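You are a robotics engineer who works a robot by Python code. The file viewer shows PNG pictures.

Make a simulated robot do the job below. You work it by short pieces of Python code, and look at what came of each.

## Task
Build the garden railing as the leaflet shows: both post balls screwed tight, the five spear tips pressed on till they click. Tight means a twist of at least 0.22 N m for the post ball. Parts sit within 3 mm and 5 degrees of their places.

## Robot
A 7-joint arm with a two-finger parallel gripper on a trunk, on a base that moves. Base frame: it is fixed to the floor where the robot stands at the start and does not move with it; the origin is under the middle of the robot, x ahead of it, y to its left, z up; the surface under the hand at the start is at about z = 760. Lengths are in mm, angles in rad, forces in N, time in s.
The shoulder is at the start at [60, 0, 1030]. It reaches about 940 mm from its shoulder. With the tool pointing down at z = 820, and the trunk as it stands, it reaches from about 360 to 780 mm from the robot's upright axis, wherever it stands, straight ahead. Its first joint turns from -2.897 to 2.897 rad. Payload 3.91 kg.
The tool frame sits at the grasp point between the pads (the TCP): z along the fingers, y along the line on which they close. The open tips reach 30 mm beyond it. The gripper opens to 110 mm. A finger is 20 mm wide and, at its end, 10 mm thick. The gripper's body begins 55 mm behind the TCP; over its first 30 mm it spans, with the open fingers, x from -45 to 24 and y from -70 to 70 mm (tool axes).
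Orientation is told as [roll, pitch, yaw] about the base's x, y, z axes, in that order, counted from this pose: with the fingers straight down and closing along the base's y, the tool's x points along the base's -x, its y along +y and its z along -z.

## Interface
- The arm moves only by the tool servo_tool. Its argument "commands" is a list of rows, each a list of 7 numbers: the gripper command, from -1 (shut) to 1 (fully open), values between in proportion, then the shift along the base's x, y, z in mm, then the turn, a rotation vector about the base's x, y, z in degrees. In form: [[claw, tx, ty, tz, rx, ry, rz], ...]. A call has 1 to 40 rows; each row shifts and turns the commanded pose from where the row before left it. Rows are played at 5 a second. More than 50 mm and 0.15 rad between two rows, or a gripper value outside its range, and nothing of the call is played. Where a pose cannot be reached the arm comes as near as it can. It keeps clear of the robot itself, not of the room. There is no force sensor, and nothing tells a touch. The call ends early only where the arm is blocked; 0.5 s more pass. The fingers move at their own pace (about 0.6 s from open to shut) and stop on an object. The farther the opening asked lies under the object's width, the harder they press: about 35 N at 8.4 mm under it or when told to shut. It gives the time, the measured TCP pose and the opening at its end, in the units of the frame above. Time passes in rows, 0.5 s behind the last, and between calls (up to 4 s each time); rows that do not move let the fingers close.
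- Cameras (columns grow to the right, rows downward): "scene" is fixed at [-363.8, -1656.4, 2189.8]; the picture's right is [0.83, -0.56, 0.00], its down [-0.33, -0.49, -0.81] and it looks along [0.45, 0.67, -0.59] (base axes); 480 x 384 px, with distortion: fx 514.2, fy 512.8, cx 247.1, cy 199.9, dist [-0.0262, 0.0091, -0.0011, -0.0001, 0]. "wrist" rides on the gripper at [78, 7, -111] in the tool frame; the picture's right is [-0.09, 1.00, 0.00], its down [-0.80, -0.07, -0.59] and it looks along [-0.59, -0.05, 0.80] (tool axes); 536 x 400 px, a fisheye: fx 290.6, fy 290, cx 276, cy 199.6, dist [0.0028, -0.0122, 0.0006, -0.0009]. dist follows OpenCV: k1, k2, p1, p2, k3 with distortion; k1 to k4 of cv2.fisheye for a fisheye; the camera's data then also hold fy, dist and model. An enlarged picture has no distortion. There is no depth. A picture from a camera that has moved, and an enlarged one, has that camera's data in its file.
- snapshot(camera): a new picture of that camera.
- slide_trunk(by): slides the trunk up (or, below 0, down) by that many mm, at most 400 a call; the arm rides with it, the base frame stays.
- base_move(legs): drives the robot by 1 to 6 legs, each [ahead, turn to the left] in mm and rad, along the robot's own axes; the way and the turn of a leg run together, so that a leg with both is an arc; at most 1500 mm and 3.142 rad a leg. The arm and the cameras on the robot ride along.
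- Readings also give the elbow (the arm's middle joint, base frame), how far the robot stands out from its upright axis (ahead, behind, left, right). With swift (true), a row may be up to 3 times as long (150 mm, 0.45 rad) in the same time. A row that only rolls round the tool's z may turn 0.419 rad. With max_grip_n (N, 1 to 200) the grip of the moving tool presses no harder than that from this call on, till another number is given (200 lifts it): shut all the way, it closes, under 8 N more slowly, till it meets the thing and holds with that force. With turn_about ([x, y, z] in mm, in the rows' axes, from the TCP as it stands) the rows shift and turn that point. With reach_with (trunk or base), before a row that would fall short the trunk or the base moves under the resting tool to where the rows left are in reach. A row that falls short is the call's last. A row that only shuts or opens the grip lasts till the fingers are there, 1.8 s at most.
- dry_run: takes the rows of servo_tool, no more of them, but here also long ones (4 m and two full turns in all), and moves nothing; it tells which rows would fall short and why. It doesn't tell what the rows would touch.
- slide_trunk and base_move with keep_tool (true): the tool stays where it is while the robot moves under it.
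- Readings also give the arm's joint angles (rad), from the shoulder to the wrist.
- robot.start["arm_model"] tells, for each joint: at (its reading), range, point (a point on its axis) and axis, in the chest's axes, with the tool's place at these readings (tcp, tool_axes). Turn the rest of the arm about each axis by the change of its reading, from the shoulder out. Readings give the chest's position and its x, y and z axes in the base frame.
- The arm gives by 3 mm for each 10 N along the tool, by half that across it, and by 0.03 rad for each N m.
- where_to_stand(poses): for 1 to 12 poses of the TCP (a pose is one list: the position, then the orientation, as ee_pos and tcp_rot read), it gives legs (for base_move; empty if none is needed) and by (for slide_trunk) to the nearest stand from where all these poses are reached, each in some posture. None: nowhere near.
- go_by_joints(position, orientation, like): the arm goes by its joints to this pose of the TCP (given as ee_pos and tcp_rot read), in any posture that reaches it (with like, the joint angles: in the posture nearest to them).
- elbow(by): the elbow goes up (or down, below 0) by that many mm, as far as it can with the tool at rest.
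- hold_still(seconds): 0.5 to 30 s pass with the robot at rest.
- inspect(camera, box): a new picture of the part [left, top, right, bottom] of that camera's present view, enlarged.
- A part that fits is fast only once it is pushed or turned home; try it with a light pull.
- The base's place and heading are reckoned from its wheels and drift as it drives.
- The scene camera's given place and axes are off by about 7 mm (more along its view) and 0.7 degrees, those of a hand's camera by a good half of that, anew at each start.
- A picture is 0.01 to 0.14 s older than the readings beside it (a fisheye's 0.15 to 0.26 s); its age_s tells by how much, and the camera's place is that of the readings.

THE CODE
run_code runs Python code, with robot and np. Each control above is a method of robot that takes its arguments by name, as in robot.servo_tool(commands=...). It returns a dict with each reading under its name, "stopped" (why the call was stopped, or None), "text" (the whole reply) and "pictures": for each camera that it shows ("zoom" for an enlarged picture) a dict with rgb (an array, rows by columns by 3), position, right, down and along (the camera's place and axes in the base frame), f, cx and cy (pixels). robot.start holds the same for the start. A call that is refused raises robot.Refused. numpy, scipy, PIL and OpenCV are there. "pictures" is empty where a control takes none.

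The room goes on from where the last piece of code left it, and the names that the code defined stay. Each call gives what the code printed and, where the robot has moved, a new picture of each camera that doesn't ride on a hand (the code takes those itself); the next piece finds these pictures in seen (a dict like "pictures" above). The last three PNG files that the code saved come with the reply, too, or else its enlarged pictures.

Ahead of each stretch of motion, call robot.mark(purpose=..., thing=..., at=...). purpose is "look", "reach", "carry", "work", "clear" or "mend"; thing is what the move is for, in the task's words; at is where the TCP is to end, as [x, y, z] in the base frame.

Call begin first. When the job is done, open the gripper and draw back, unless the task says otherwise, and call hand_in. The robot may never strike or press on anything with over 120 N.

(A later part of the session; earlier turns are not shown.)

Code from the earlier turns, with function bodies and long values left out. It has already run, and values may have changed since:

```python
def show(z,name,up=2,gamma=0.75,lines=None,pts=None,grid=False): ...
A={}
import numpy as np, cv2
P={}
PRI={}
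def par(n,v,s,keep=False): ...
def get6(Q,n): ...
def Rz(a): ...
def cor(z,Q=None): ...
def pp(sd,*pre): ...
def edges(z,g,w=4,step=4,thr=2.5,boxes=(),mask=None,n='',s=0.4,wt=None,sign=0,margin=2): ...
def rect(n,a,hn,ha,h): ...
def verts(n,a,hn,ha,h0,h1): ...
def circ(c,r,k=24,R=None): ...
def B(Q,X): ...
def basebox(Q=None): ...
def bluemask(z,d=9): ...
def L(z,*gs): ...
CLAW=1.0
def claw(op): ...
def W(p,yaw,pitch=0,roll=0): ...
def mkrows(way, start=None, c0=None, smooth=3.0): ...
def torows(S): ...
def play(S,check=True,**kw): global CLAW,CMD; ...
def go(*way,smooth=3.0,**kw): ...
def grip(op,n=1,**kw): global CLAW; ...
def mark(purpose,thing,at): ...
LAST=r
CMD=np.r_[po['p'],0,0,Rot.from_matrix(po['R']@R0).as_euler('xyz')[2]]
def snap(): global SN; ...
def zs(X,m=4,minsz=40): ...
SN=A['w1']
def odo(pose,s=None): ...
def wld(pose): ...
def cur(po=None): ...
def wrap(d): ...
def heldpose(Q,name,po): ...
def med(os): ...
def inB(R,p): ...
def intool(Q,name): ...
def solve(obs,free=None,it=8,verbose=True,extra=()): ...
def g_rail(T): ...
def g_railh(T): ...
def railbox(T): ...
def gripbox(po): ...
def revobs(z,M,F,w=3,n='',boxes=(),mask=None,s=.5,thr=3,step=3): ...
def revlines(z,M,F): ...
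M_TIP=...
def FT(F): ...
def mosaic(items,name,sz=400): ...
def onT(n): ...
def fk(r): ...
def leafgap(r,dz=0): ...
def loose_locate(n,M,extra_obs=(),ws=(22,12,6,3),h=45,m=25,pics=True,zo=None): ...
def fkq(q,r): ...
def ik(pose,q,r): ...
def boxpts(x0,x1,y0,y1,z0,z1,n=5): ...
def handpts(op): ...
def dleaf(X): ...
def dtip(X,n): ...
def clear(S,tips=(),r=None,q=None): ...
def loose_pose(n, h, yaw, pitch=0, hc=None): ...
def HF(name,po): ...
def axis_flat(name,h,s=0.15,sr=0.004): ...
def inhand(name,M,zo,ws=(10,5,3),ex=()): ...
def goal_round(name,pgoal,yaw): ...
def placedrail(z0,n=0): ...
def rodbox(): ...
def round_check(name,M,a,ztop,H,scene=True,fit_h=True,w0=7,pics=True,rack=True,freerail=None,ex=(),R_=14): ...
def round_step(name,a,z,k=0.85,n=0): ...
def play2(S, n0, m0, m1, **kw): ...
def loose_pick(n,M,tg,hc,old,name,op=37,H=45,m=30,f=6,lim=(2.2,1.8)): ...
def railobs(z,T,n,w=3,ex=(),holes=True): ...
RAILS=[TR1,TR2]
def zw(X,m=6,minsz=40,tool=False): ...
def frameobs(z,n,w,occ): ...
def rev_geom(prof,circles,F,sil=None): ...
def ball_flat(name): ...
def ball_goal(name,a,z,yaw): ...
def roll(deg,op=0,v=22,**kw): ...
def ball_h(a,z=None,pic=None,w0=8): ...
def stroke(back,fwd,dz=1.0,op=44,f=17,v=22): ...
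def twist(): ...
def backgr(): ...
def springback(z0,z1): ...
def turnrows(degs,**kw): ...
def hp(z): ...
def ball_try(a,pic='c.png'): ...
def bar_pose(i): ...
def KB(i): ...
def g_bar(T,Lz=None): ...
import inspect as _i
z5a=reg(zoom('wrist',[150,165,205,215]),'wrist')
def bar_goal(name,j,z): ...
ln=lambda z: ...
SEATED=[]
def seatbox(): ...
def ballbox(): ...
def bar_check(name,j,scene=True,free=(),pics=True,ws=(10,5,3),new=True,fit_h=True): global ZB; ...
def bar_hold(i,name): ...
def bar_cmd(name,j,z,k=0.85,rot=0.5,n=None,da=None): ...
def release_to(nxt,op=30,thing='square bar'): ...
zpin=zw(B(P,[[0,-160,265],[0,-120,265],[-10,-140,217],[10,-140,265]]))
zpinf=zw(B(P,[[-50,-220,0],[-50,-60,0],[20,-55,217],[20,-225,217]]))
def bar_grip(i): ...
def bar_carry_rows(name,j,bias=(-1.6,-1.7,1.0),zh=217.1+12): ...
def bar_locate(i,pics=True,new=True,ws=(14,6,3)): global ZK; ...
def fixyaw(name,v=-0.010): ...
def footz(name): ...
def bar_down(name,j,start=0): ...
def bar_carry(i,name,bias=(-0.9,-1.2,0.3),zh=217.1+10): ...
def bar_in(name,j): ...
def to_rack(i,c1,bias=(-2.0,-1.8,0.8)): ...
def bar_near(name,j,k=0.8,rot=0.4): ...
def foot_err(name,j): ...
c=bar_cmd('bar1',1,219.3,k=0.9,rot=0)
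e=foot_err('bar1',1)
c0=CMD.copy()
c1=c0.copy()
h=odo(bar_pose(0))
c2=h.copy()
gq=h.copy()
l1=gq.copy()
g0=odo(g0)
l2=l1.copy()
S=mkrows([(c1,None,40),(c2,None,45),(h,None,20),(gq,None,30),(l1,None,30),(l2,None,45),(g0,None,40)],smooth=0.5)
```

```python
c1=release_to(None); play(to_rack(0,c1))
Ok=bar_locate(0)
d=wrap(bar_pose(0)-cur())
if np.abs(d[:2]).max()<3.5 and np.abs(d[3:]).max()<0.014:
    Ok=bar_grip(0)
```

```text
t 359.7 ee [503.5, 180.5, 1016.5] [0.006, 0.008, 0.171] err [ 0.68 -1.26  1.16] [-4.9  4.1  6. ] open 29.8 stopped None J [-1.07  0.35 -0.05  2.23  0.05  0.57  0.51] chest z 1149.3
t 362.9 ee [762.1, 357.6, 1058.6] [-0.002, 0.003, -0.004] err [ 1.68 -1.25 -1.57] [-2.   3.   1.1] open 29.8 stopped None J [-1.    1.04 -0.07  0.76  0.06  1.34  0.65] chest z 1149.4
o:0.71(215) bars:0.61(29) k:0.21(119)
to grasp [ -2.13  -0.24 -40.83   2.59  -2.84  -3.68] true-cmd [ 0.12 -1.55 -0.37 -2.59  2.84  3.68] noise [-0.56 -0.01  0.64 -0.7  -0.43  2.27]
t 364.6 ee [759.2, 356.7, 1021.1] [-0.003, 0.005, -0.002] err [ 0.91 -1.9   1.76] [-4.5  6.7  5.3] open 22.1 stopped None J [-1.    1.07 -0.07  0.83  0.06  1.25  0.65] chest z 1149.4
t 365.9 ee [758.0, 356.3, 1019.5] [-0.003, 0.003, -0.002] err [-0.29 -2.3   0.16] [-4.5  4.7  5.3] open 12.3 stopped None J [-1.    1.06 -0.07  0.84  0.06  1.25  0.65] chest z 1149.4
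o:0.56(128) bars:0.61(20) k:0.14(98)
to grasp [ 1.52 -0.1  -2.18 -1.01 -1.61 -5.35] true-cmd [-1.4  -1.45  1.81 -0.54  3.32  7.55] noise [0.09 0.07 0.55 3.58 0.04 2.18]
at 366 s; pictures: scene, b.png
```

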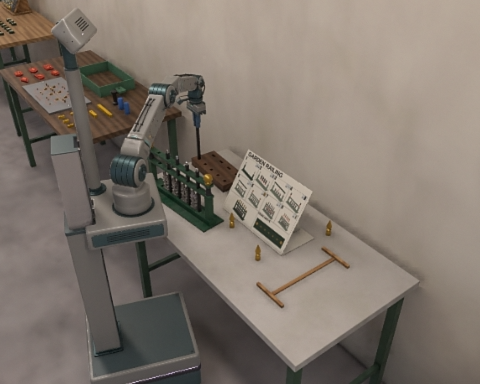

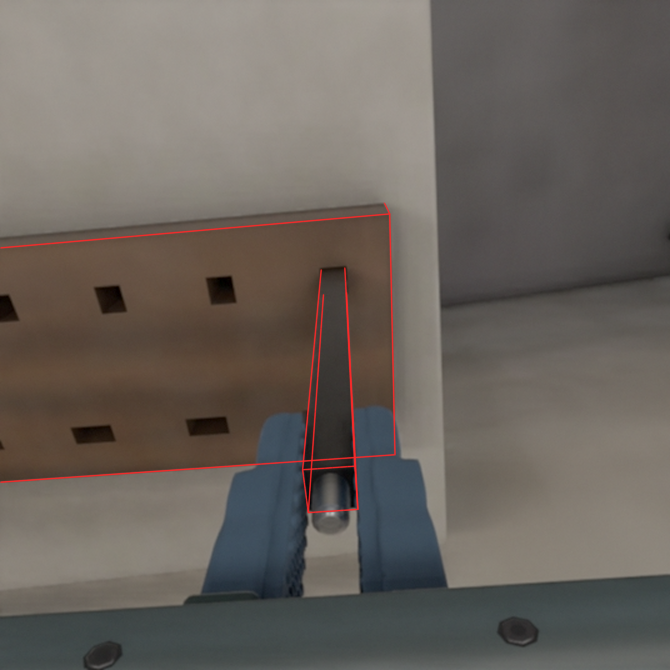

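```python
O,sd=bar_carry(0,'bar0',bias=(-1.5,-2.3,0.6))
```

```text
t 369.6 ee [490.5, 251.5, 1234.8] [-0.007, 0.004, 0.177] err [-0.12 -1.04  0.03] [-8.3  1.   2.3] open 11.9 stopped None J [-1.2   0.13 -0.02  1.79  0.    1.24  0.7 ] chest z 1150.5
oB:0.40(175) oBh:0.34(49) oRh:0.88(50) oRe:0.62(181) fB:0.43(247) fBh:0.30(30) fRh:0.35(50) fRe:0.17(87) oLh:0.71(23) fLh:0.15(19) obar:0.37(208) hbar:0.18(144) sbar:0.73(166)
bottom n,a,z [  0.18   0.27 228.07] top [ -0.17   2.36 465.86] rot [-8.78 -1.48  5.22] h [-0.54  0.18  0.98  1.61 -2.19 -8.06] true-cmd [ -1.49  -0.01   0.59 -10.39   0.87   5.25] bL 237.8
at 370 s; pictures: scene, a.png, c.png
```

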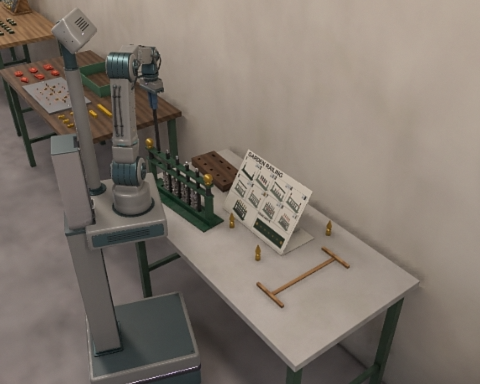

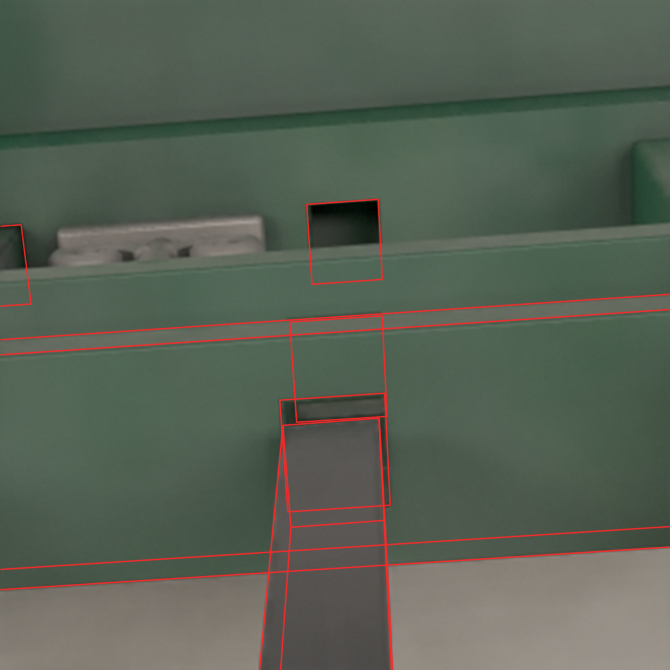

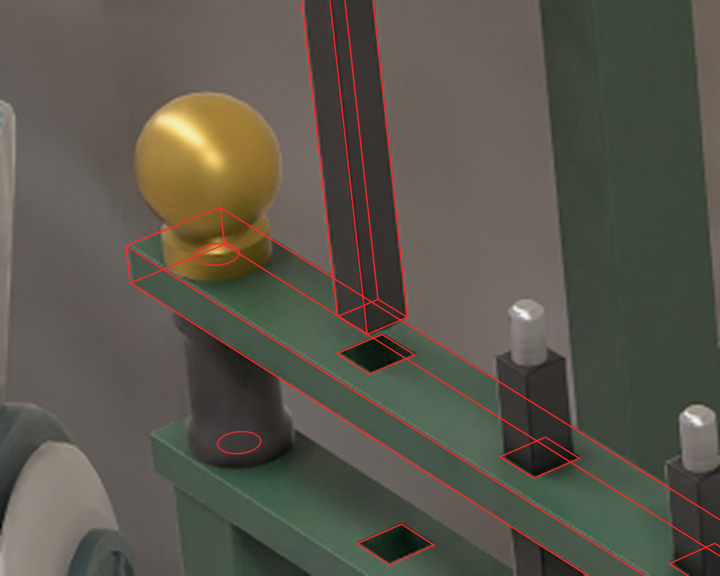

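```python
e=bar_near('bar0',0,k=0.7,rot=0); print(e)
if np.abs(e).max()<0.95: print(bar_in('bar0',0))
```

```text
[-0.26 -0.02 -7.77 -0.    0.    0.  ]
t 370.7 ee [490.7, 252.1, 1228.8] [-0.007, 0.004, 0.177] err [ 0.34 -0.42  1.8 ] [-8.3  1.   2.3] open 11.9 stopped None J [-1.19  0.13 -0.02  1.8   0.    1.22  0.7 ] chest z 1150.5
oB:0.15(172) oBh:0.29(50) oRh:0.89(61) oRe:0.67(149) fB:0.44(248) fBh:0.39(32) fRh:0.69(50) fRe:0.23(95) oLh:0.86(23) fLh:0.69(19) obar:0.40(212) hbar:0.21(141) sbar:0.72(167)
bottom n,a,z [ -0.23   0.84 218.9 ] top [ -0.32   3.25 456.69] rot [-10.14  -0.36   4.75] h [-0.54  0.18  0.98  1.61 -2.19 -8.06] true-cmd [ -1.51   0.87  -0.82 -11.74   2.01   4.77] bL 237.8
[-0.04  0.53]
t 371.5 ee [490.9, 251.2, 1220.1] [-0.007, 0.004, 0.177] err [ 0.45 -0.96  0.51] [-8.3  1.   2.3] open 11.9 stopped None J [-1.19  0.14 -0.02  1.82  0.    1.19  0.69] chest z 1150.5
oB:0.14(173) oBh:0.32(50) oRh:0.34(58) oRe:0.26(123) fB:0.36(246) fBh:0.37(31) fRh:0.26(48) fRe:0.18(91) oLh:0.82(24) fLh:0.74(19) obar:0.32(171) hbar:0.20(140) sbar:0.43(152)
bottom n,a,z [  0.    -0.59 212.33] top [ -0.24   0.73 450.13] rot [-5.58 -1.01  4.87] h [-0.54  0.18  0.98  1.61 -2.19 -8.06] true-cmd [-1.13 -1.27  0.02 -7.18  1.29  4.91] bL 237.8
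t 373.2 ee [490.4, 250.7, 1161.7] [-0.002, 0.008, 0.18] err [ 0.24 -1.38  0.43] [-6.7  4.8  7.8] open 11.9 stopped None J [-1.18  0.19 -0.01  1.93  0.    1.03  0.69] chest z 1150.5
oB:0.98(170) oBh:0.45(57) oRh:0.94(58) oRe:0.87(106) fB:0.44(243) fBh:0.31(34) fRh:0.57(46) fRe:0.21(98) oLh:2.29(33) fLh:0.63(22) obar:0.65(105) hbar:0.27(112) sbar:0.63(104)
bottom n,a,z [  0.02   0.38 153.37] top [ -0.05   1.27 391.17] rot [-3.75 -0.31  4.77] h [-0.54  0.18  0.98  1.61 -2.19 -8.06] true-cmd [-0.73 -0.65 -0.6  -8.14  1.49  7.24] bL 237.8
t 375.3 ee [491.2, 249.9, 1034.3] [0.001, 0.008, 0.169] err [ 0.85 -1.22 -0.09] [-6.3  4.7  0.1] open 11.9 stopped None J [-1.16  0.38  0.01  2.08  0.01  0.68  0.69] chest z 1150.5
oB:1.08(49) oBh:0.89(24) oRh:0.48(58) oRe:2.56(144) fB:0.35(228) fBh:0.19(18) fRh:0.11(40) fRe:0.35(65) oLh:2.00(51) fLh:0.65(28) obar:0.75(120) hbar:0.76(28) sbar:0.57(114)
bottom n,a,z [ 0.03  0.39 28.55] top [  0.08  -0.02 266.35] rot [ 1.74  0.18 -4.23] h [-0.54  0.18  0.98  1.61 -2.19 -8.06] true-cmd [-0.58 -0.97  1.45 -5.27  1.71  1.6 ] bL 237.8
t 376.4 ee [491.7, 249.2, 1015.8] [0.001, 0.008, 0.169] err [ 1.37 -1.84  3.95] [-5.8  4.9 -1.2] open 11.9 stopped None J [-1.19  0.42 -0.03  2.09  0.03  0.64  0.67] chest z 1151.2
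oB:1.01(113) oBh:0.73(20) oRh:0.38(35) oRe:2.51(145) fB:0.35(226) fBh:0.17(16) fRh:0.14(31) fRe:0.17(84) oLh:1.84(36) fLh:0.51(25) obar:1.24(109) hbar:1.25(49) sbar:0.71(113)
bottom n,a,z [-0.2   0.47  8.35] top [  0.2    0.6  246.15] rot [-0.55  1.68 -4.75] h [-0.54  0.18  0.98  1.61 -2.19 -8.06] true-cmd [-0.53 -0.24  3.79 -7.02  3.29 -0.2 ] bL 237.8
True
at 376 s; pictures: scene, a.png, c.png
```

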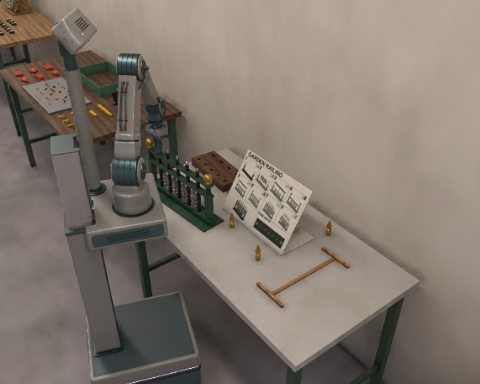

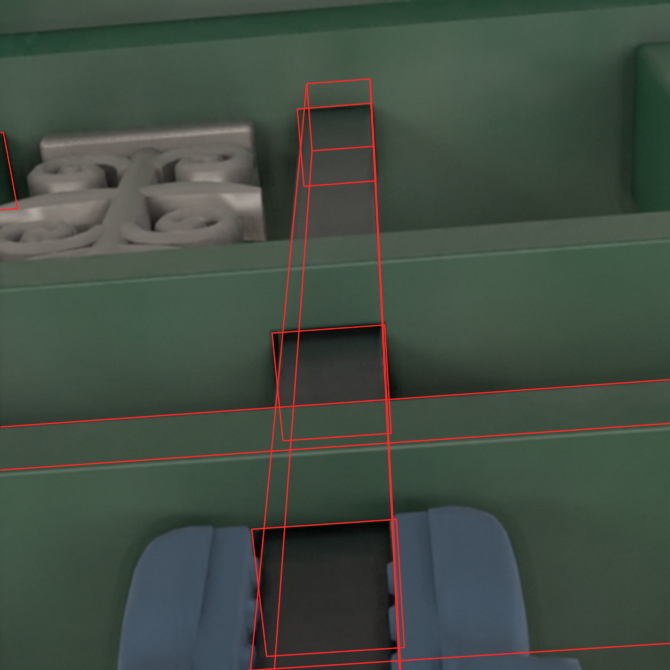

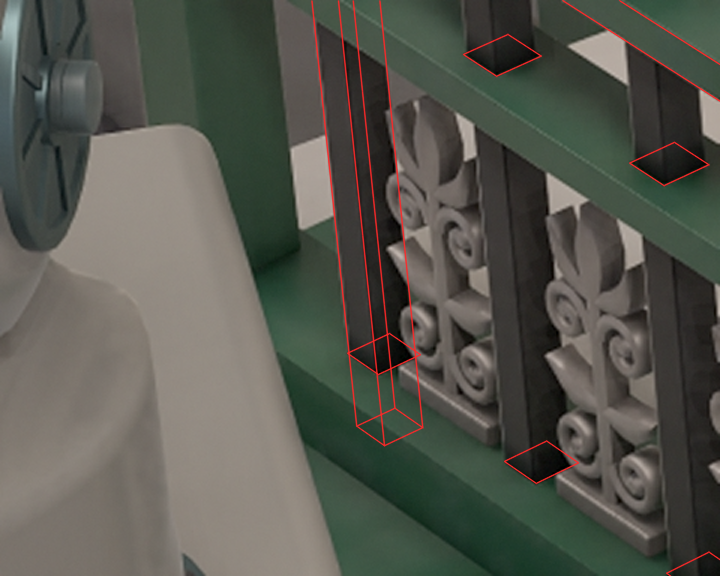

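```python
SEATED.append(0)
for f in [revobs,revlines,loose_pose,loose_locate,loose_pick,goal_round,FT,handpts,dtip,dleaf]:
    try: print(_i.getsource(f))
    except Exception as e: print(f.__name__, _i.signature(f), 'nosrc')
print([M_TIP[0](P),M_TIP[1](P)],{k:round(v,2) for k,v in P.items() if k.startswith('t') and not k.startswith('tp')})
Xt=lambda n:onT(n)(P)[1]
z1a=zw(np.array([Xt('tp1'),Xt('tp1')+[0,0,78]]),m=14)
zs2=zs(np.array([Xt('tp2'),Xt('tp2')+[0,0,78]])); zs3=zs(np.array([Xt('tp3'),Xt('tp3')+[0,0,78]]))
show(cor(SN),'a.png',up=1.5); show(cor(z1a),'b.png',up=1.25,lines=revlines(z1a,M_TIP,onT('tp1'))); show(cor(zs3),'c.png',up=2)
```

```text
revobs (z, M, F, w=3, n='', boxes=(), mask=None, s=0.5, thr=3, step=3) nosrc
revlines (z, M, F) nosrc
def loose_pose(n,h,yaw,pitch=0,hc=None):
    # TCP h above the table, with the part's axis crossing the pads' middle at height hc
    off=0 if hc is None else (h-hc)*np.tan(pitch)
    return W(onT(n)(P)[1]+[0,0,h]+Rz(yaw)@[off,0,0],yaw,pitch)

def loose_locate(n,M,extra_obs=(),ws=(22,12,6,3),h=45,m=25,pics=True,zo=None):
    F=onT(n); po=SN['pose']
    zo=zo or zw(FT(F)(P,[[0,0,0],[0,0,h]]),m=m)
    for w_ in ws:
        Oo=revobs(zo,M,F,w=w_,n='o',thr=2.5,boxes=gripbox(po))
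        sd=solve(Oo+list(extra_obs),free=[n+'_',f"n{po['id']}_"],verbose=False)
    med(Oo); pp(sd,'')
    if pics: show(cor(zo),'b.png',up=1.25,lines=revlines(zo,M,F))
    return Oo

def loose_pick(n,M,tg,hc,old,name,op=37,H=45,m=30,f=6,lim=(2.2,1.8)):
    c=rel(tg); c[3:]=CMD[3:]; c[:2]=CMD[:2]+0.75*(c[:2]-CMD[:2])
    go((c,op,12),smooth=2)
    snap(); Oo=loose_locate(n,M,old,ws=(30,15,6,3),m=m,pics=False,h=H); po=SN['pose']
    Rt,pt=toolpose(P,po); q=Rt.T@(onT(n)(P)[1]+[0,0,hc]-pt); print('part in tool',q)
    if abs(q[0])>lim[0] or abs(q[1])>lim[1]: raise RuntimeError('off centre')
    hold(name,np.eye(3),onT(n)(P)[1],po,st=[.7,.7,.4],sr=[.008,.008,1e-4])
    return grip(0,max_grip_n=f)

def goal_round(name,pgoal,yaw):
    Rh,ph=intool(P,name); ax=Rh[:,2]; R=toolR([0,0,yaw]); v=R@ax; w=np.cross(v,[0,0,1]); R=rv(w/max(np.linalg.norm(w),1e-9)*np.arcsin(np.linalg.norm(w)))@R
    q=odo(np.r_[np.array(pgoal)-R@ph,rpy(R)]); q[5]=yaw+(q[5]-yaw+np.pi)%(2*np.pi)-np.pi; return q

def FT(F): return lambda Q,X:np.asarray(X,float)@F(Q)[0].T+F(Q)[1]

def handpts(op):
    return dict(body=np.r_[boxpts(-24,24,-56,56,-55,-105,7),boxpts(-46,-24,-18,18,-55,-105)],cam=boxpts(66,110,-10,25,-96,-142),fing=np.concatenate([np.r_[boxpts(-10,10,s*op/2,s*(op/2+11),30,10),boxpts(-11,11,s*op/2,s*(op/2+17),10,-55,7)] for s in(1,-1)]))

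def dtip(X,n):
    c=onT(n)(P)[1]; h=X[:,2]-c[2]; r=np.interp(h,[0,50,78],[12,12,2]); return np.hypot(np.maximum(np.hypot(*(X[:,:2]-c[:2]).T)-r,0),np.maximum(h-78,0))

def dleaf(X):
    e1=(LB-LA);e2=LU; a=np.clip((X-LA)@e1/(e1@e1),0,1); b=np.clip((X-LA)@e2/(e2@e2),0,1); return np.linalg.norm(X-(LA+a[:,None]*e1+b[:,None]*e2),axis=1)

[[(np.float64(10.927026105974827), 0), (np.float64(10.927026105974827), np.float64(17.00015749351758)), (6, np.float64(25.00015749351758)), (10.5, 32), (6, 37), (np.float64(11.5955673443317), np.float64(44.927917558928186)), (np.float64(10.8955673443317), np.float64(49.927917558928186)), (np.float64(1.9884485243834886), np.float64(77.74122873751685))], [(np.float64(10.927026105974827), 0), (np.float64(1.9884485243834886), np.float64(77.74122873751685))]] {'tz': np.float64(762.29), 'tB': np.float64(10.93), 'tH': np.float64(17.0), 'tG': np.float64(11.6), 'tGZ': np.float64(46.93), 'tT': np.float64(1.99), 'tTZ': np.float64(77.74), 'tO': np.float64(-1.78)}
at 376 s; pictures: a.png, b.png, c.png
```

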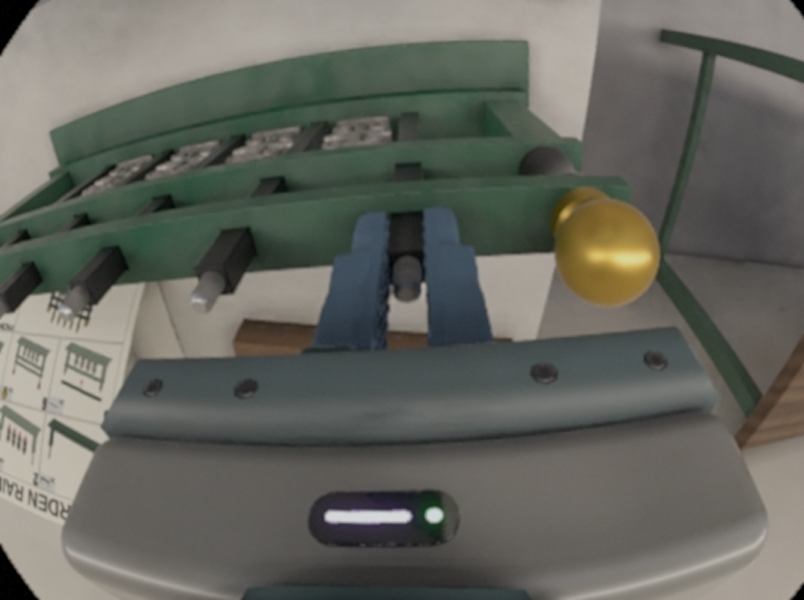

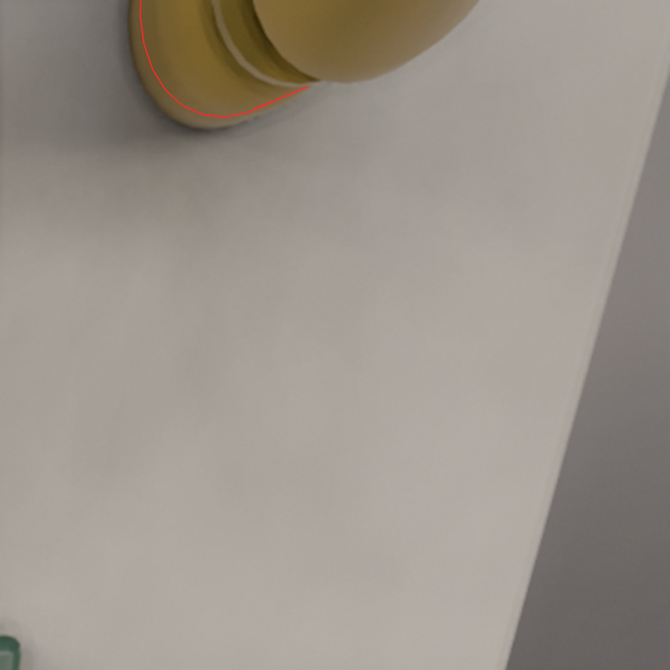

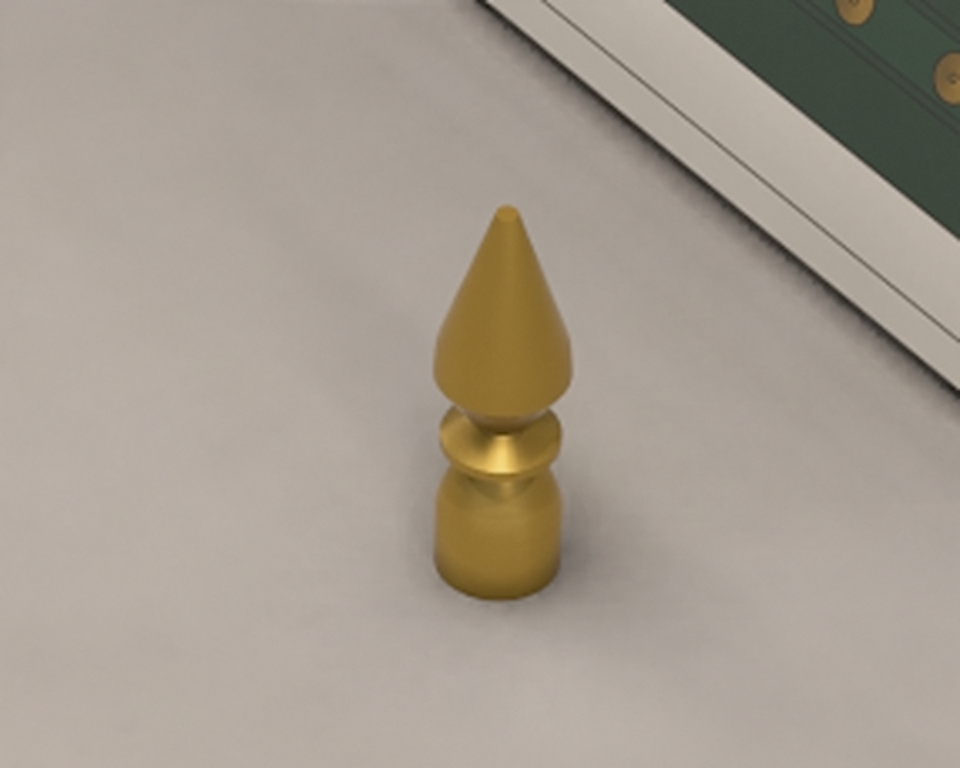

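```python
# general clearance
def dbox(X,R,c,h): 
    q=np.abs((X-c)@R)-np.array(h); return np.linalg.norm(np.maximum(q,0),axis=1)+np.minimum(q.max(1),0)
TIPPED=[]
def drail(X):
    bx=basebox()+sum([railbox(T) for T in RAILS],[])+ballbox()+[(Rz(P['b_a']),B(P,[0,0,100]),[7,150,100])]+[(Rz(P['b_a']),B(P,[0,(2-j)*70,130]),[6.5,6.5,131.5]) for j in range(5)]+[(np.eye(3),B(P,[0,s*210,185]),[13,13,25]) for s in(1,-1)]
    d=np.min([dbox(X,*b) for b in bx],0)
    for j in TIPPED:
        c=B(P,[0,(2-j)*70,247.3]); h=X[:,2]-c[2]; r=np.interp(h,[0,50,78],[12,12,2]); d=np.minimum(d,np.hypot(np.maximum(np.hypot(*(X[:,:2]-c[:2]).T)-r,0),np.maximum(np.maximum(h-78,-h),0)))
    return d
def clear2(S,tips=(),r=None,q=None,held=None,prt=True):
    r=r or LAST; q=np.array(r['joint angles']) if q is None else q; out={}
    def up(k,v,i):
        if v<out.get(k,(1e9,))[0]: out[k]=(float(v),i)
    S2=np.concatenate([np.linspace(S[i],S[i+1],3,endpoint=False) for i in range(len(S)-1)]+[S[-1:]])
    for i,s in enumerate(S2):
        pose=wld(s[:6]); q=ik(pose,q,r); X,Ax,R=fkq(q,r)
        parts={'fore':(np.r_[np.linspace(X[3],X[4],10),np.linspace(X[4],X[5],40)],42),'wrist':(np.r_[np.linspace(X[5]-20*Ax[5],X[5]+20*Ax[5],5),np.linspace(X[5],X[7]-R[:,2]*105,8)],43)}
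        op=max((s[6]+1)*55,23 if held else 0)
        for k,Hp in handpts(op).items(): parts[k]=(Hp@R.T+pose[:3],0)
        if held: parts['held']=(np.array([[11*np.cos(t),11*np.sin(t),held] for t in np.arange(12)*np.pi/6])@R.T+pose[:3],0)
        for k,(Y,rr) in parts.items():
            up(k+'-leaf',dleaf(Y).min()-rr,i//3); up(k+'-rail',drail(Y).min()-rr,i//3); up('wall',1045-Y[:,0].max()-rr,i//3); up('table',Y[:,2].min()-760.5-rr,i//3)
            for t in tips: up(k+'-'+t,dtip(Y,t).min()-rr,i//3)
    if prt: print({k:(round(v[0]),v[1]) for k,v in out.items() if v[0]<70},'q',np.round(q,2))
    return q,out
# tip 1 place
O1=revobs(z1a,M_TIP,onT('tp1'),w=12,n='t1',thr=3)
for w_ in(15,8,4):
    O1=revobs(z1a,M_TIP,onT('tp1'),w=w_,n='t1',thr=3); sd=solve(O1,free=['tp1'],verbose=False)
med(O1); print(P['tp1_x'],P['tp1_y'])
zz=A['w11t1']; show(cor(zz),'a.png',up=1.25,lines=revlines(zz,M_TIP,onT('tp1')))
prof=M_TIP[0](P); c=Xt('tp3'); rgt=np.array(cor(zs3)['right']); rgt[2]=0; rgt/=np.linalg.norm(rgt)
ln=np.concatenate([circ([0,0,z],r,24) for r,z in prof])+c
show(cor(zs3),'c.png',up=2,lines=ln)
ln=np.concatenate([circ([0,0,z],r,24) for r,z in prof])+Xt('tp5')
show(cor(z5a),'b.png',up=1.5,lines=ln)
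```

```text
t1:0.51(65)
362.06102850969756 347.8635806061679
at 376 s; pictures: a.png, c.png, b.png
```

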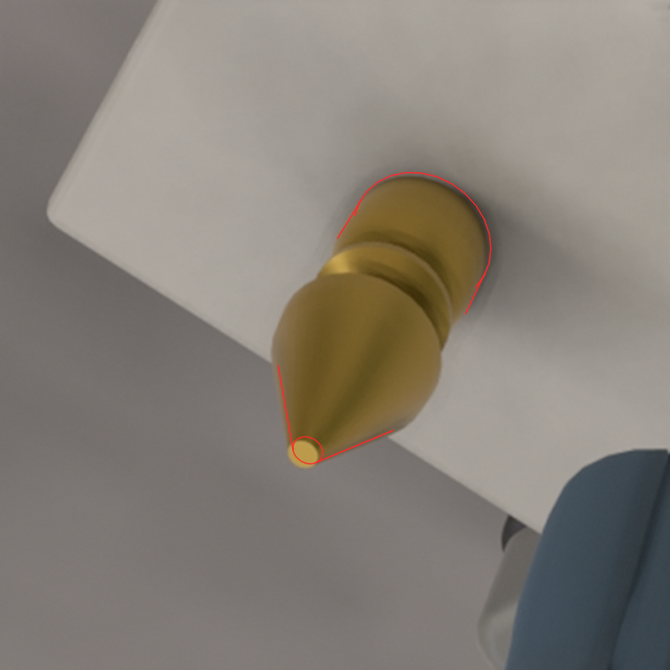

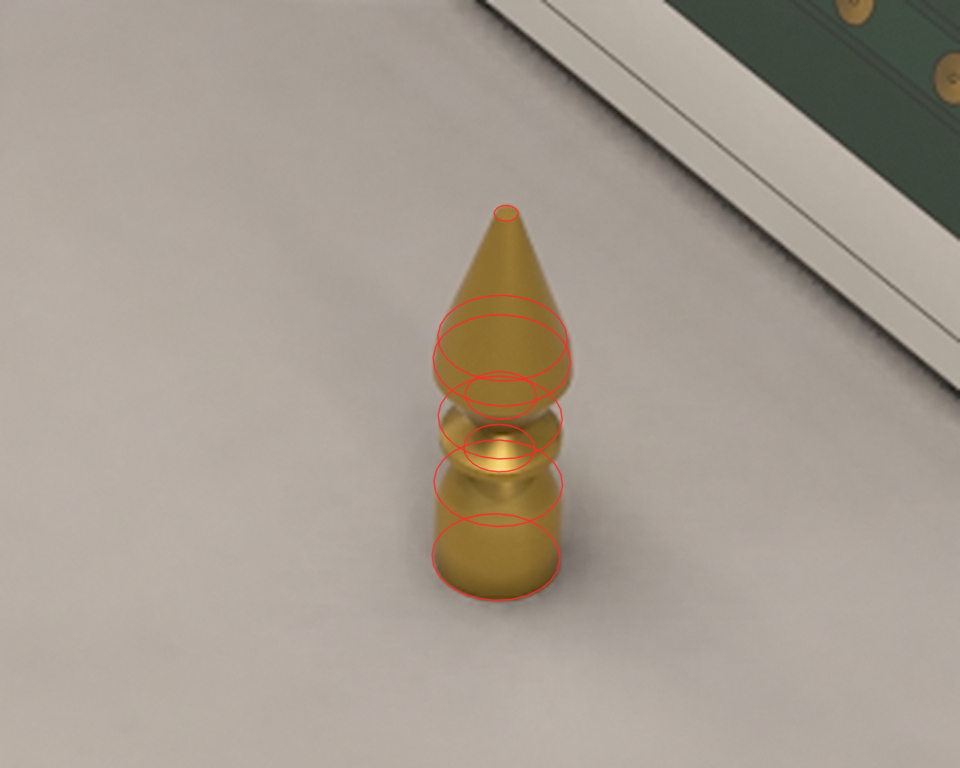

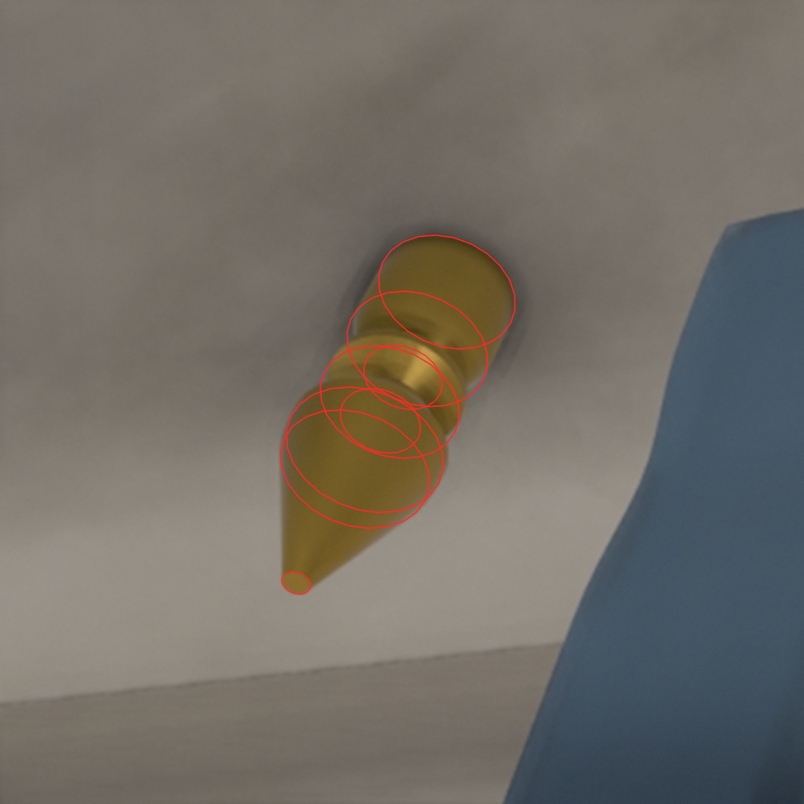

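```python
M_TIP=(lambda Q:[(Q['tB'],0),(Q['tB'],13.0),(5.5,22),(10.5,27.5),(5.5,33),(Q['tG'],42.5),(Q['tG']-.6,49.7),(Q['tT'],Q['tTZ'])],M_TIP[1],M_TIP[2])
yaw=P['b_a']
c0=CMD.copy(); c0[2]+=4; c1=c0.copy(); c1[2]+=62
tg=loose_pose('tp1',34,yaw); h=odo(tg); h[2]+=46; h[:3]-=(-1,-1.2,0.5)
c2=h.copy(); c2[2]=1068; c2[:2]=h[:2]+0.12*(CMD[:2]-h[:2]); c3=h.copy(); c3[2]+=70
S=mkrows([(c1,None,24),(c2,44,42),(c3,None,42),(h,None,18)],start=c0,c0=claw(30),smooth=2.5)
print(np.round(S[:,:3])); q,o=clear2(S,['tp1']); print(robot.dry_run(commands=torows(np.r_[[np.r_[CMD,CLAW]],S]))['text'][:300])
```

```text
[[ 490.  251. 1016.]
 [ 490.  251. 1020.]
 [ 490.  251. 1033.]
 [ 490.  252. 1054.]
 [ 480.  259. 1069.]
 [ 458.  275. 1075.]
 [ 427.  298. 1072.]
 [ 398.  320. 1066.]
 [ 379.  335. 1047.]
 [ 370.  341. 1013.]
 [ 366.  344.  974.]
 [ 362.  347.  936.]
 [ 360.  348.  907.]
 [ 360.  349.  886.]
 [ 360.  349.  869.]
 [ 360.  349.  853.]
 [ 360.  349.  843.]
 [ 360.  349.  840.]]
{'fore-rail': (63, 17), 'table': (50, 17), 'wrist-rail': (43, 17), 'wrist-tp1': (63, 17), 'body-rail': (46, 0), 'body-tp1': (56, 17), 'fing-rail': (6, 0), 'fing-tp1': (9, 17)} q [-1.54  0.86  0.01  1.99 -0.03  0.29  1.11]
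every row is in reach
at 376 s; pictures: scene
```

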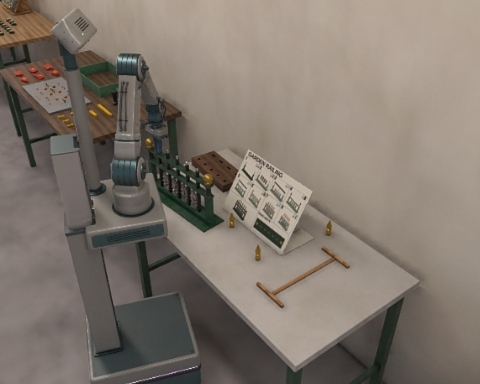

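```python
S_=np.r_[[np.r_[CMD,CLAW]],S,[S[-1]-[0,0,46,0,0,0,0]]]
t=robot.dry_run(commands=torows(S_))['text']; print(t[:300])
assert 'every row' in t
mark('clear','square bar',wld(c1)); go((c0,30,3),smooth=1.0)
mark('reach','spear tip',tg); play(S)
snap(); Ot1=loose_locate('tp1',M_TIP,O1,ws=(30,15,6,3),h=78,m=22)
print(wrap(loose_pose('tp1',34,yaw)-cur())*[1,1,1,1e3,1e3,1e3]); show(cor(SN),'a.png',up=1.5)
```

```text
every row is in reach
t 377.4 ee [490.5, 248.4, 1017.0] [0.001, 0.008, 0.169] err [ 0.17 -2.64  1.15] [-5.8  4.9 -1.2] open 30.1 stopped None J [-1.19  0.42 -0.03  2.09  0.03  0.63  0.67] chest z 1150.1
t 381.3 ee [359.4, 348.3, 838.2] [-0.003, 0.005, 0.167] err [-0.11 -0.56 -1.81] [-3.8  4.4  5.6] open 43.8 stopped None J [-1.53  0.86  0.02  2.   -0.05  0.29  1.12] chest z 1150.1
o:0.28(196)
n125_0=0.97±0.12  n125_1=-1.39±0.02  n125_2=-1.26±0.17  n125_3=0.0009±0.0003  n125_4=-0.0002±0.0009  n125_5=0.0000±0.0015  tp1_x=362.06±0.01  tp1_y=347.87±0.02
[ -0.18  -0.04 -44.64   5.03  -4.01  -6.36]
at 381 s; pictures: scene, b.png, a.png
```

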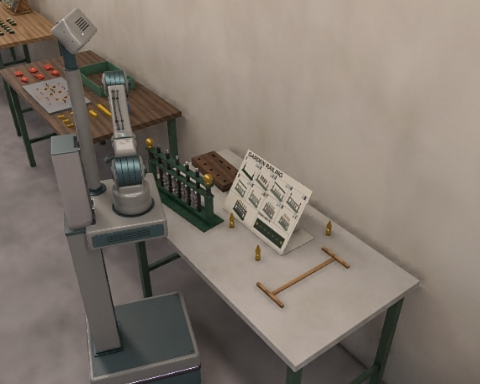

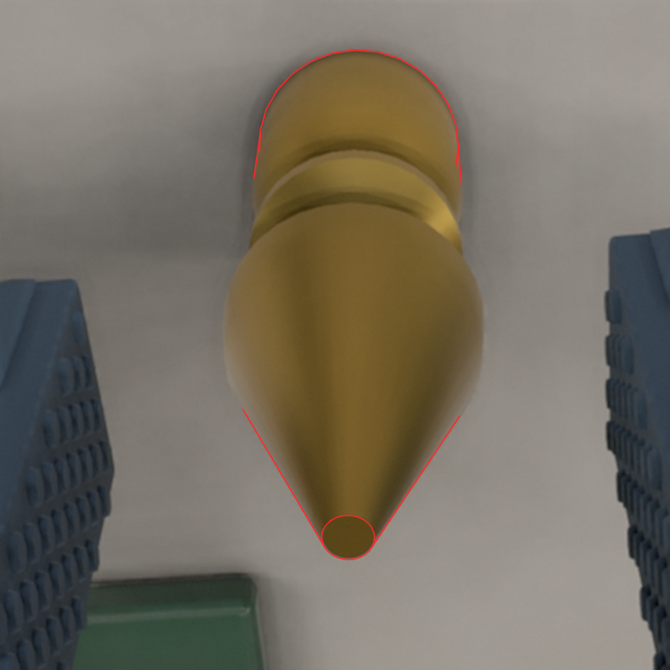

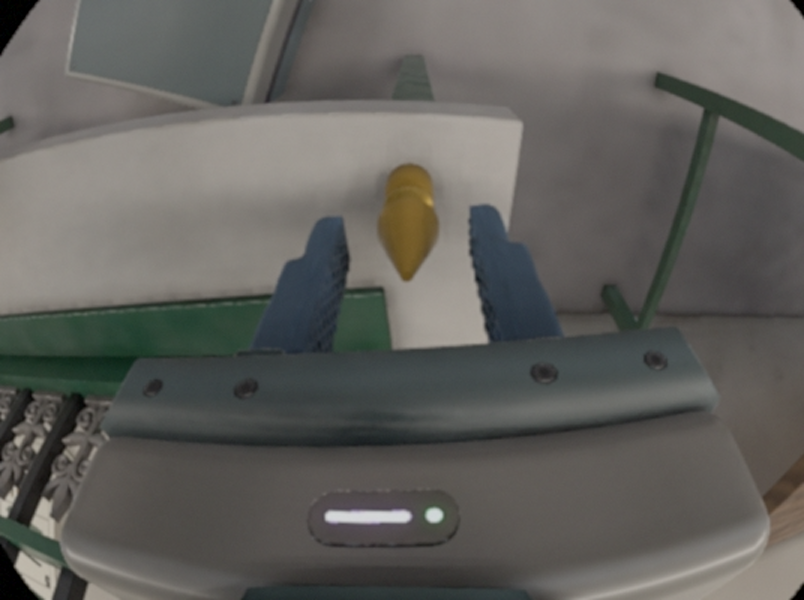

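```python
zo1=Ot1[0]['z']
par('tGZ',42.5,2.0); par('tG',11.7,0.5); par('tCZ',26.5,2.0); par('tC',10.5,0.5); par('tG2',11.1,.5); par('tG2Z',49.7,2)
M_TIP2=(lambda Q:[(Q['tB'],0),(Q['tB'],13.0),(5.5,22),(Q['tC'],Q['tCZ']),(5.5,33),(Q['tG'],Q['tGZ']),(Q['tG2'],Q['tG2Z']),(Q['tT'],Q['tTZ'])],lambda Q:[(Q['tB'],0),(Q['tT'],Q['tTZ']),(Q['tG'],Q['tGZ']),(Q['tC'],Q['tCZ'])],[0,5,6])
show(cor(zo1),'b.png',up=1.5,lines=revlines(zo1,M_TIP2,onT('tp1')))
show(cor(z5a),'a.png',up=1.5,lines=revlines(z5a,M_TIP2,onT('tp5')))
```

```text
at 381 s; pictures: b.png, a.png
```

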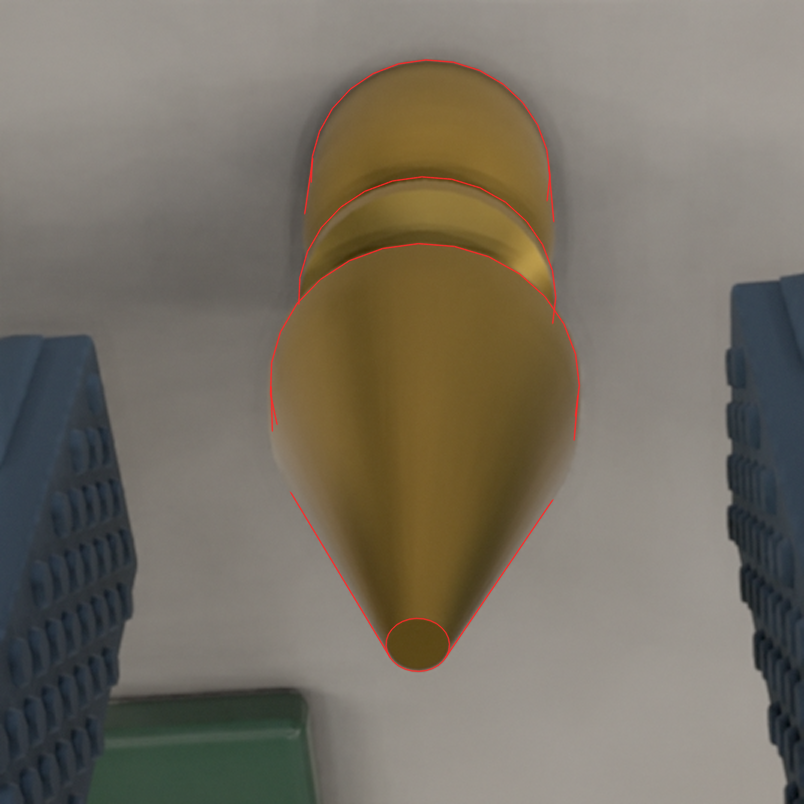

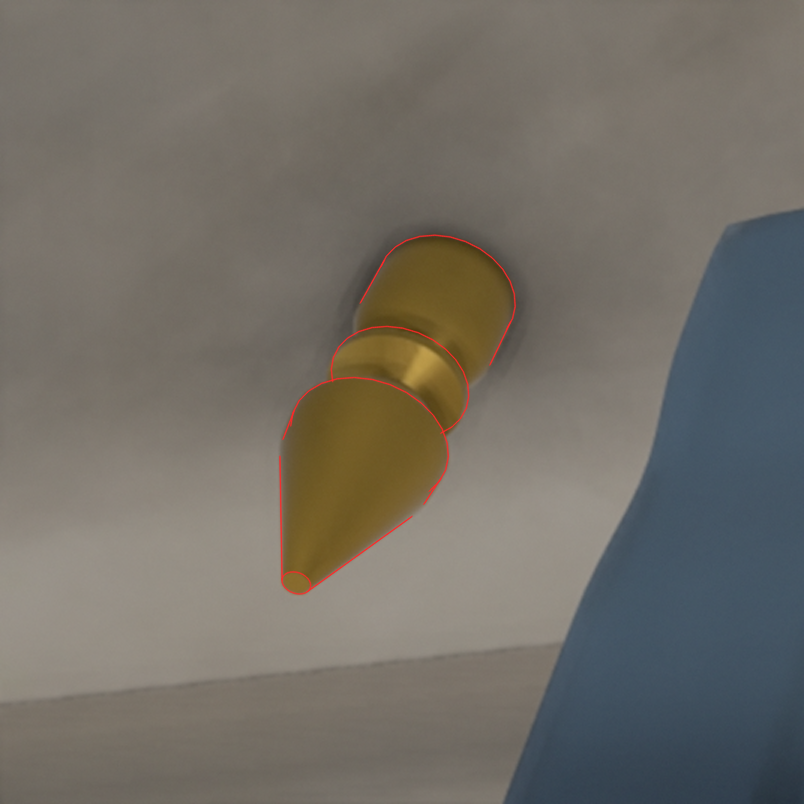

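```python
for w_ in(4,3):
    Oa=revobs(zo1,M_TIP2,onT('tp1'),w=w_,n='a',thr=2.5)+revobs(z5a,M_TIP2,onT('tp5'),w=w_,n='b',thr=2.5)+revobs(zs3,M_TIP2,onT('tp3'),w=w_,n='c',thr=2.5)
    sd=solve(Oa,free=['tG','tC','tB','tT',f"n{SN['pose']['id']}_",'tp5','tp3'],verbose=False)
med(Oa); print({k:round(P[k],2) for k in ['tB','tC','tCZ','tG','tGZ','tG2','tG2Z','tT','tTZ','tp5_x','tp5_y','tp3_x','tp3_y']})
M_TIP=M_TIP2
Ot1=loose_locate('tp1',M_TIP,O1,ws=(3,),h=78,m=22,zo=zo1,pics=False)
tg=loose_pose('tp1',34,yaw)
r=loose_pick('tp1',M_TIP,tg,30,O1,'tip1',op=32,H=62,m=22,f=6,lim=(2.0,1.6))
snap(); zo=zw(FT(HF('tip1',SN['pose']))(P,[[0,0,0],[0,0,62]]),m=26)
show(cor(zo),'b.png',up=1.25,lines=revlines(zo,M_TIP,HF('tip1',SN['pose'])))
```

```text
a:0.24(391) b:0.23(219) c:0.16(154)
{'tB': np.float64(10.94), 'tC': np.float64(10.5), 'tCZ': np.float64(27.19), 'tG': np.float64(11.85), 'tGZ': np.float64(42.75), 'tG2': np.float64(11.45), 'tG2Z': np.float64(48.69), 'tT': np.float64(1.96), 'tTZ': np.float64(77.89), 'tp5_x': np.float64(931.11), 'tp5_y': np.float64(-75.16), 'tp3_x': np.float64(588.76), 'tp3_y': np.float64(-406.08)}
o:0.24(391)
n125_0=0.78±0.08  n125_1=-1.40±0.03  n125_2=-0.84±0.13  n125_3=0.0008±0.0004  n125_4=-0.0005±0.0008  n125_5=-0.0000±0.0015  tp1_x=362.05±0.01  tp1_y=347.87±0.02
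t 382.8 ee [359.9, 347.7, 794.5] [-0.007, 0.006, 0.168] err [ 0.4  -1.14 -0.44] [-7.9  4.8  6.7] open 32.4 stopped None J [-1.53  0.97  0.02  1.95 -0.05  0.23  1.12] chest z 1150.1
o:0.33(373)
n126_0=0.86±0.06  n126_1=-0.59±0.02  n126_2=-0.17±0.11  n126_3=0.0009±0.0005  n126_4=0.0015±0.0007  n126_5=-0.0000±0.0015  tp1_x=362.05±0.01  tp1_y=347.87±0.02
part in tool [ 0.59 -0.17  5.39]
t 384.0 ee [360.2, 348.1, 794.9] [-0.006, 0.007, 0.168] err [ 0.7  -0.74 -0.04] [-7.1  5.9  6.7] open 22.2 stopped None J [-1.53  0.97  0.02  1.95 -0.05  0.23  1.12] chest z 1150.1
at 384 s; pictures: scene, b.png
```

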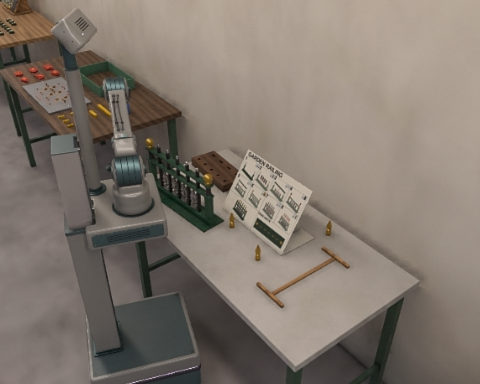

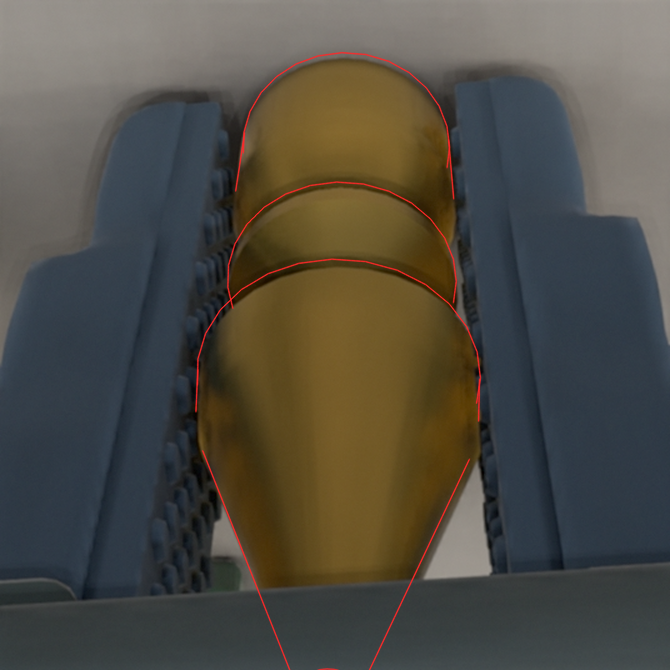

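```python
r=grip(0,max_grip_n=200)
snap(); zo=zw(FT(HF('tip1',SN['pose']))(P,[[0,0,0],[0,0,62]]),m=26)
for i in range(6): PRI[f'tip1_{i}']=(0,[1,1,.7,.02,.02,1e-4][i])
Oo=inhand('tip1',M_TIP,zo); med(Oo); print(get6(P,'tip1_')*[1,1,1,1e3,1e3,1e3], intool(P,'tip1'))
show(cor(zo),'b.png',up=1.25,lines=revlines(zo,M_TIP,HF('tip1',SN['pose'])))
par('sZ',247.3,1.0); par('qR',4.5,.4); par('qH',11.9,1); par('qR2',2.6,.5); par('qH2',13.9,1)
for j in range(5): par(f's{j}_n',0,.5); par(f's{j}_a',0,.5)
def SF(j): return lambda Q:(Rz(Q['b_a']),B(Q,[Q[f's{j}_n'],(2-j)*70+Q[f's{j}_a'],Q['sZ']]))
def g_seat(js):
    def g(Q,p):
        return np.concatenate([FT(SF(j))(Q,verts(0,0,Q['kB'],Q['kB'],-30,0)+rect(0,0,Q['kB'],Q['kB'],0)) for j in js])
    return g
M_PIN=(lambda Q:[(Q['qR'],0),(Q['qR'],Q['qH']),(Q['qR2'],Q['qH2'])],lambda Q:[(Q['qR'],Q['qH']),(Q['qR2'],Q['qH2'])],[0])
po=zpin['pose']; pid=f"n{po['id']}_"
def seatbox2(js=range(5)): return [(Rz(P['b_a']),FT(SF(j))(P,[0,0,-120]),[P['kB'],P['kB'],120]) for j in js]+[(Rz(P['b_a']),FT(SF(j))(P,[0,0,7]),[4.2,4.2,7]) for j in js]
for w_ in(14,8,4,3):
    gb=gripbox(po); occ=gb+[(r_,c_,np.array(h_)+.6) for r_,c_,h_ in seatbox2([4])]+ballbox(); rb=sum([railbox(T_) for T_ in RAILS],[])
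    Op=frameobs(zpinf,'f',w_*.6+1,occ)+frameobs(zpin,'o',w_,occ)+[edges(zpin,g_seat([4]),w=w_,boxes=gb+seatbox2([4])+rb,mask=bluemask(zpin),n='seat',s=.6,thr=4)]+revobs(zpin,M_PIN,SF(4),w=w_,n='pin',thr=3)
    Op=[o for o in Op if len(o['uv'])>3]; sd=solve(Op,free=[pid,'s4_','sZ','qR','qH'],verbose=False)
med(Op); pp(sd,'')
show(cor(zpin),'a.png',up=1.25,lines=np.concatenate([revlines(zpin,M_PIN,SF(4)),L(zpin,g_seat([4]),g_rail(RAILS[-1]),g_railh(RAILS[-1]))]))
```

```text
t 384.5 ee [358.8, 348.0, 795.3] [-0.006, 0.007, 0.168] err [-0.7  -0.84  0.36] [-7.1  5.9  6.7] open 21.2 stopped None J [-1.53  0.97  0.02  1.95 -0.05  0.23  1.12] chest z 1150.1
ih:0.33(259)
[-0.19 -0.1   1.71 -8.06 -3.4  -0.  ] (array([[-0.99, -0.16,  0.01],
       [-0.16,  0.99,  0.  ],
       [-0.01,  0.  , -1.  ]]), array([ 0.65, -0.05, 33.68]))
fB:0.48(245) fBh:0.42(33) fRh:0.26(52) fRe:0.45(153) oRh:0.29(39) oRe:0.61(129) seat:1.34(134) pin:1.51(76)
n91_0=-1.11±0.04  n91_1=0.85±0.01  n91_2=-0.45±0.07  n91_3=0.0030±0.0003  n91_4=-0.0028±0.0003  n91_5=-0.0003±0.0004  qH=11.13±0.06  qH2=14.97±0.06  qR=5.60±0.01  qR2=2.77±0.02  s4_a=0.00±0.02  s4_n=-1.74±0.11  sZ=247.41±0.16
at 385 s; pictures: scene, b.png, a.png
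```

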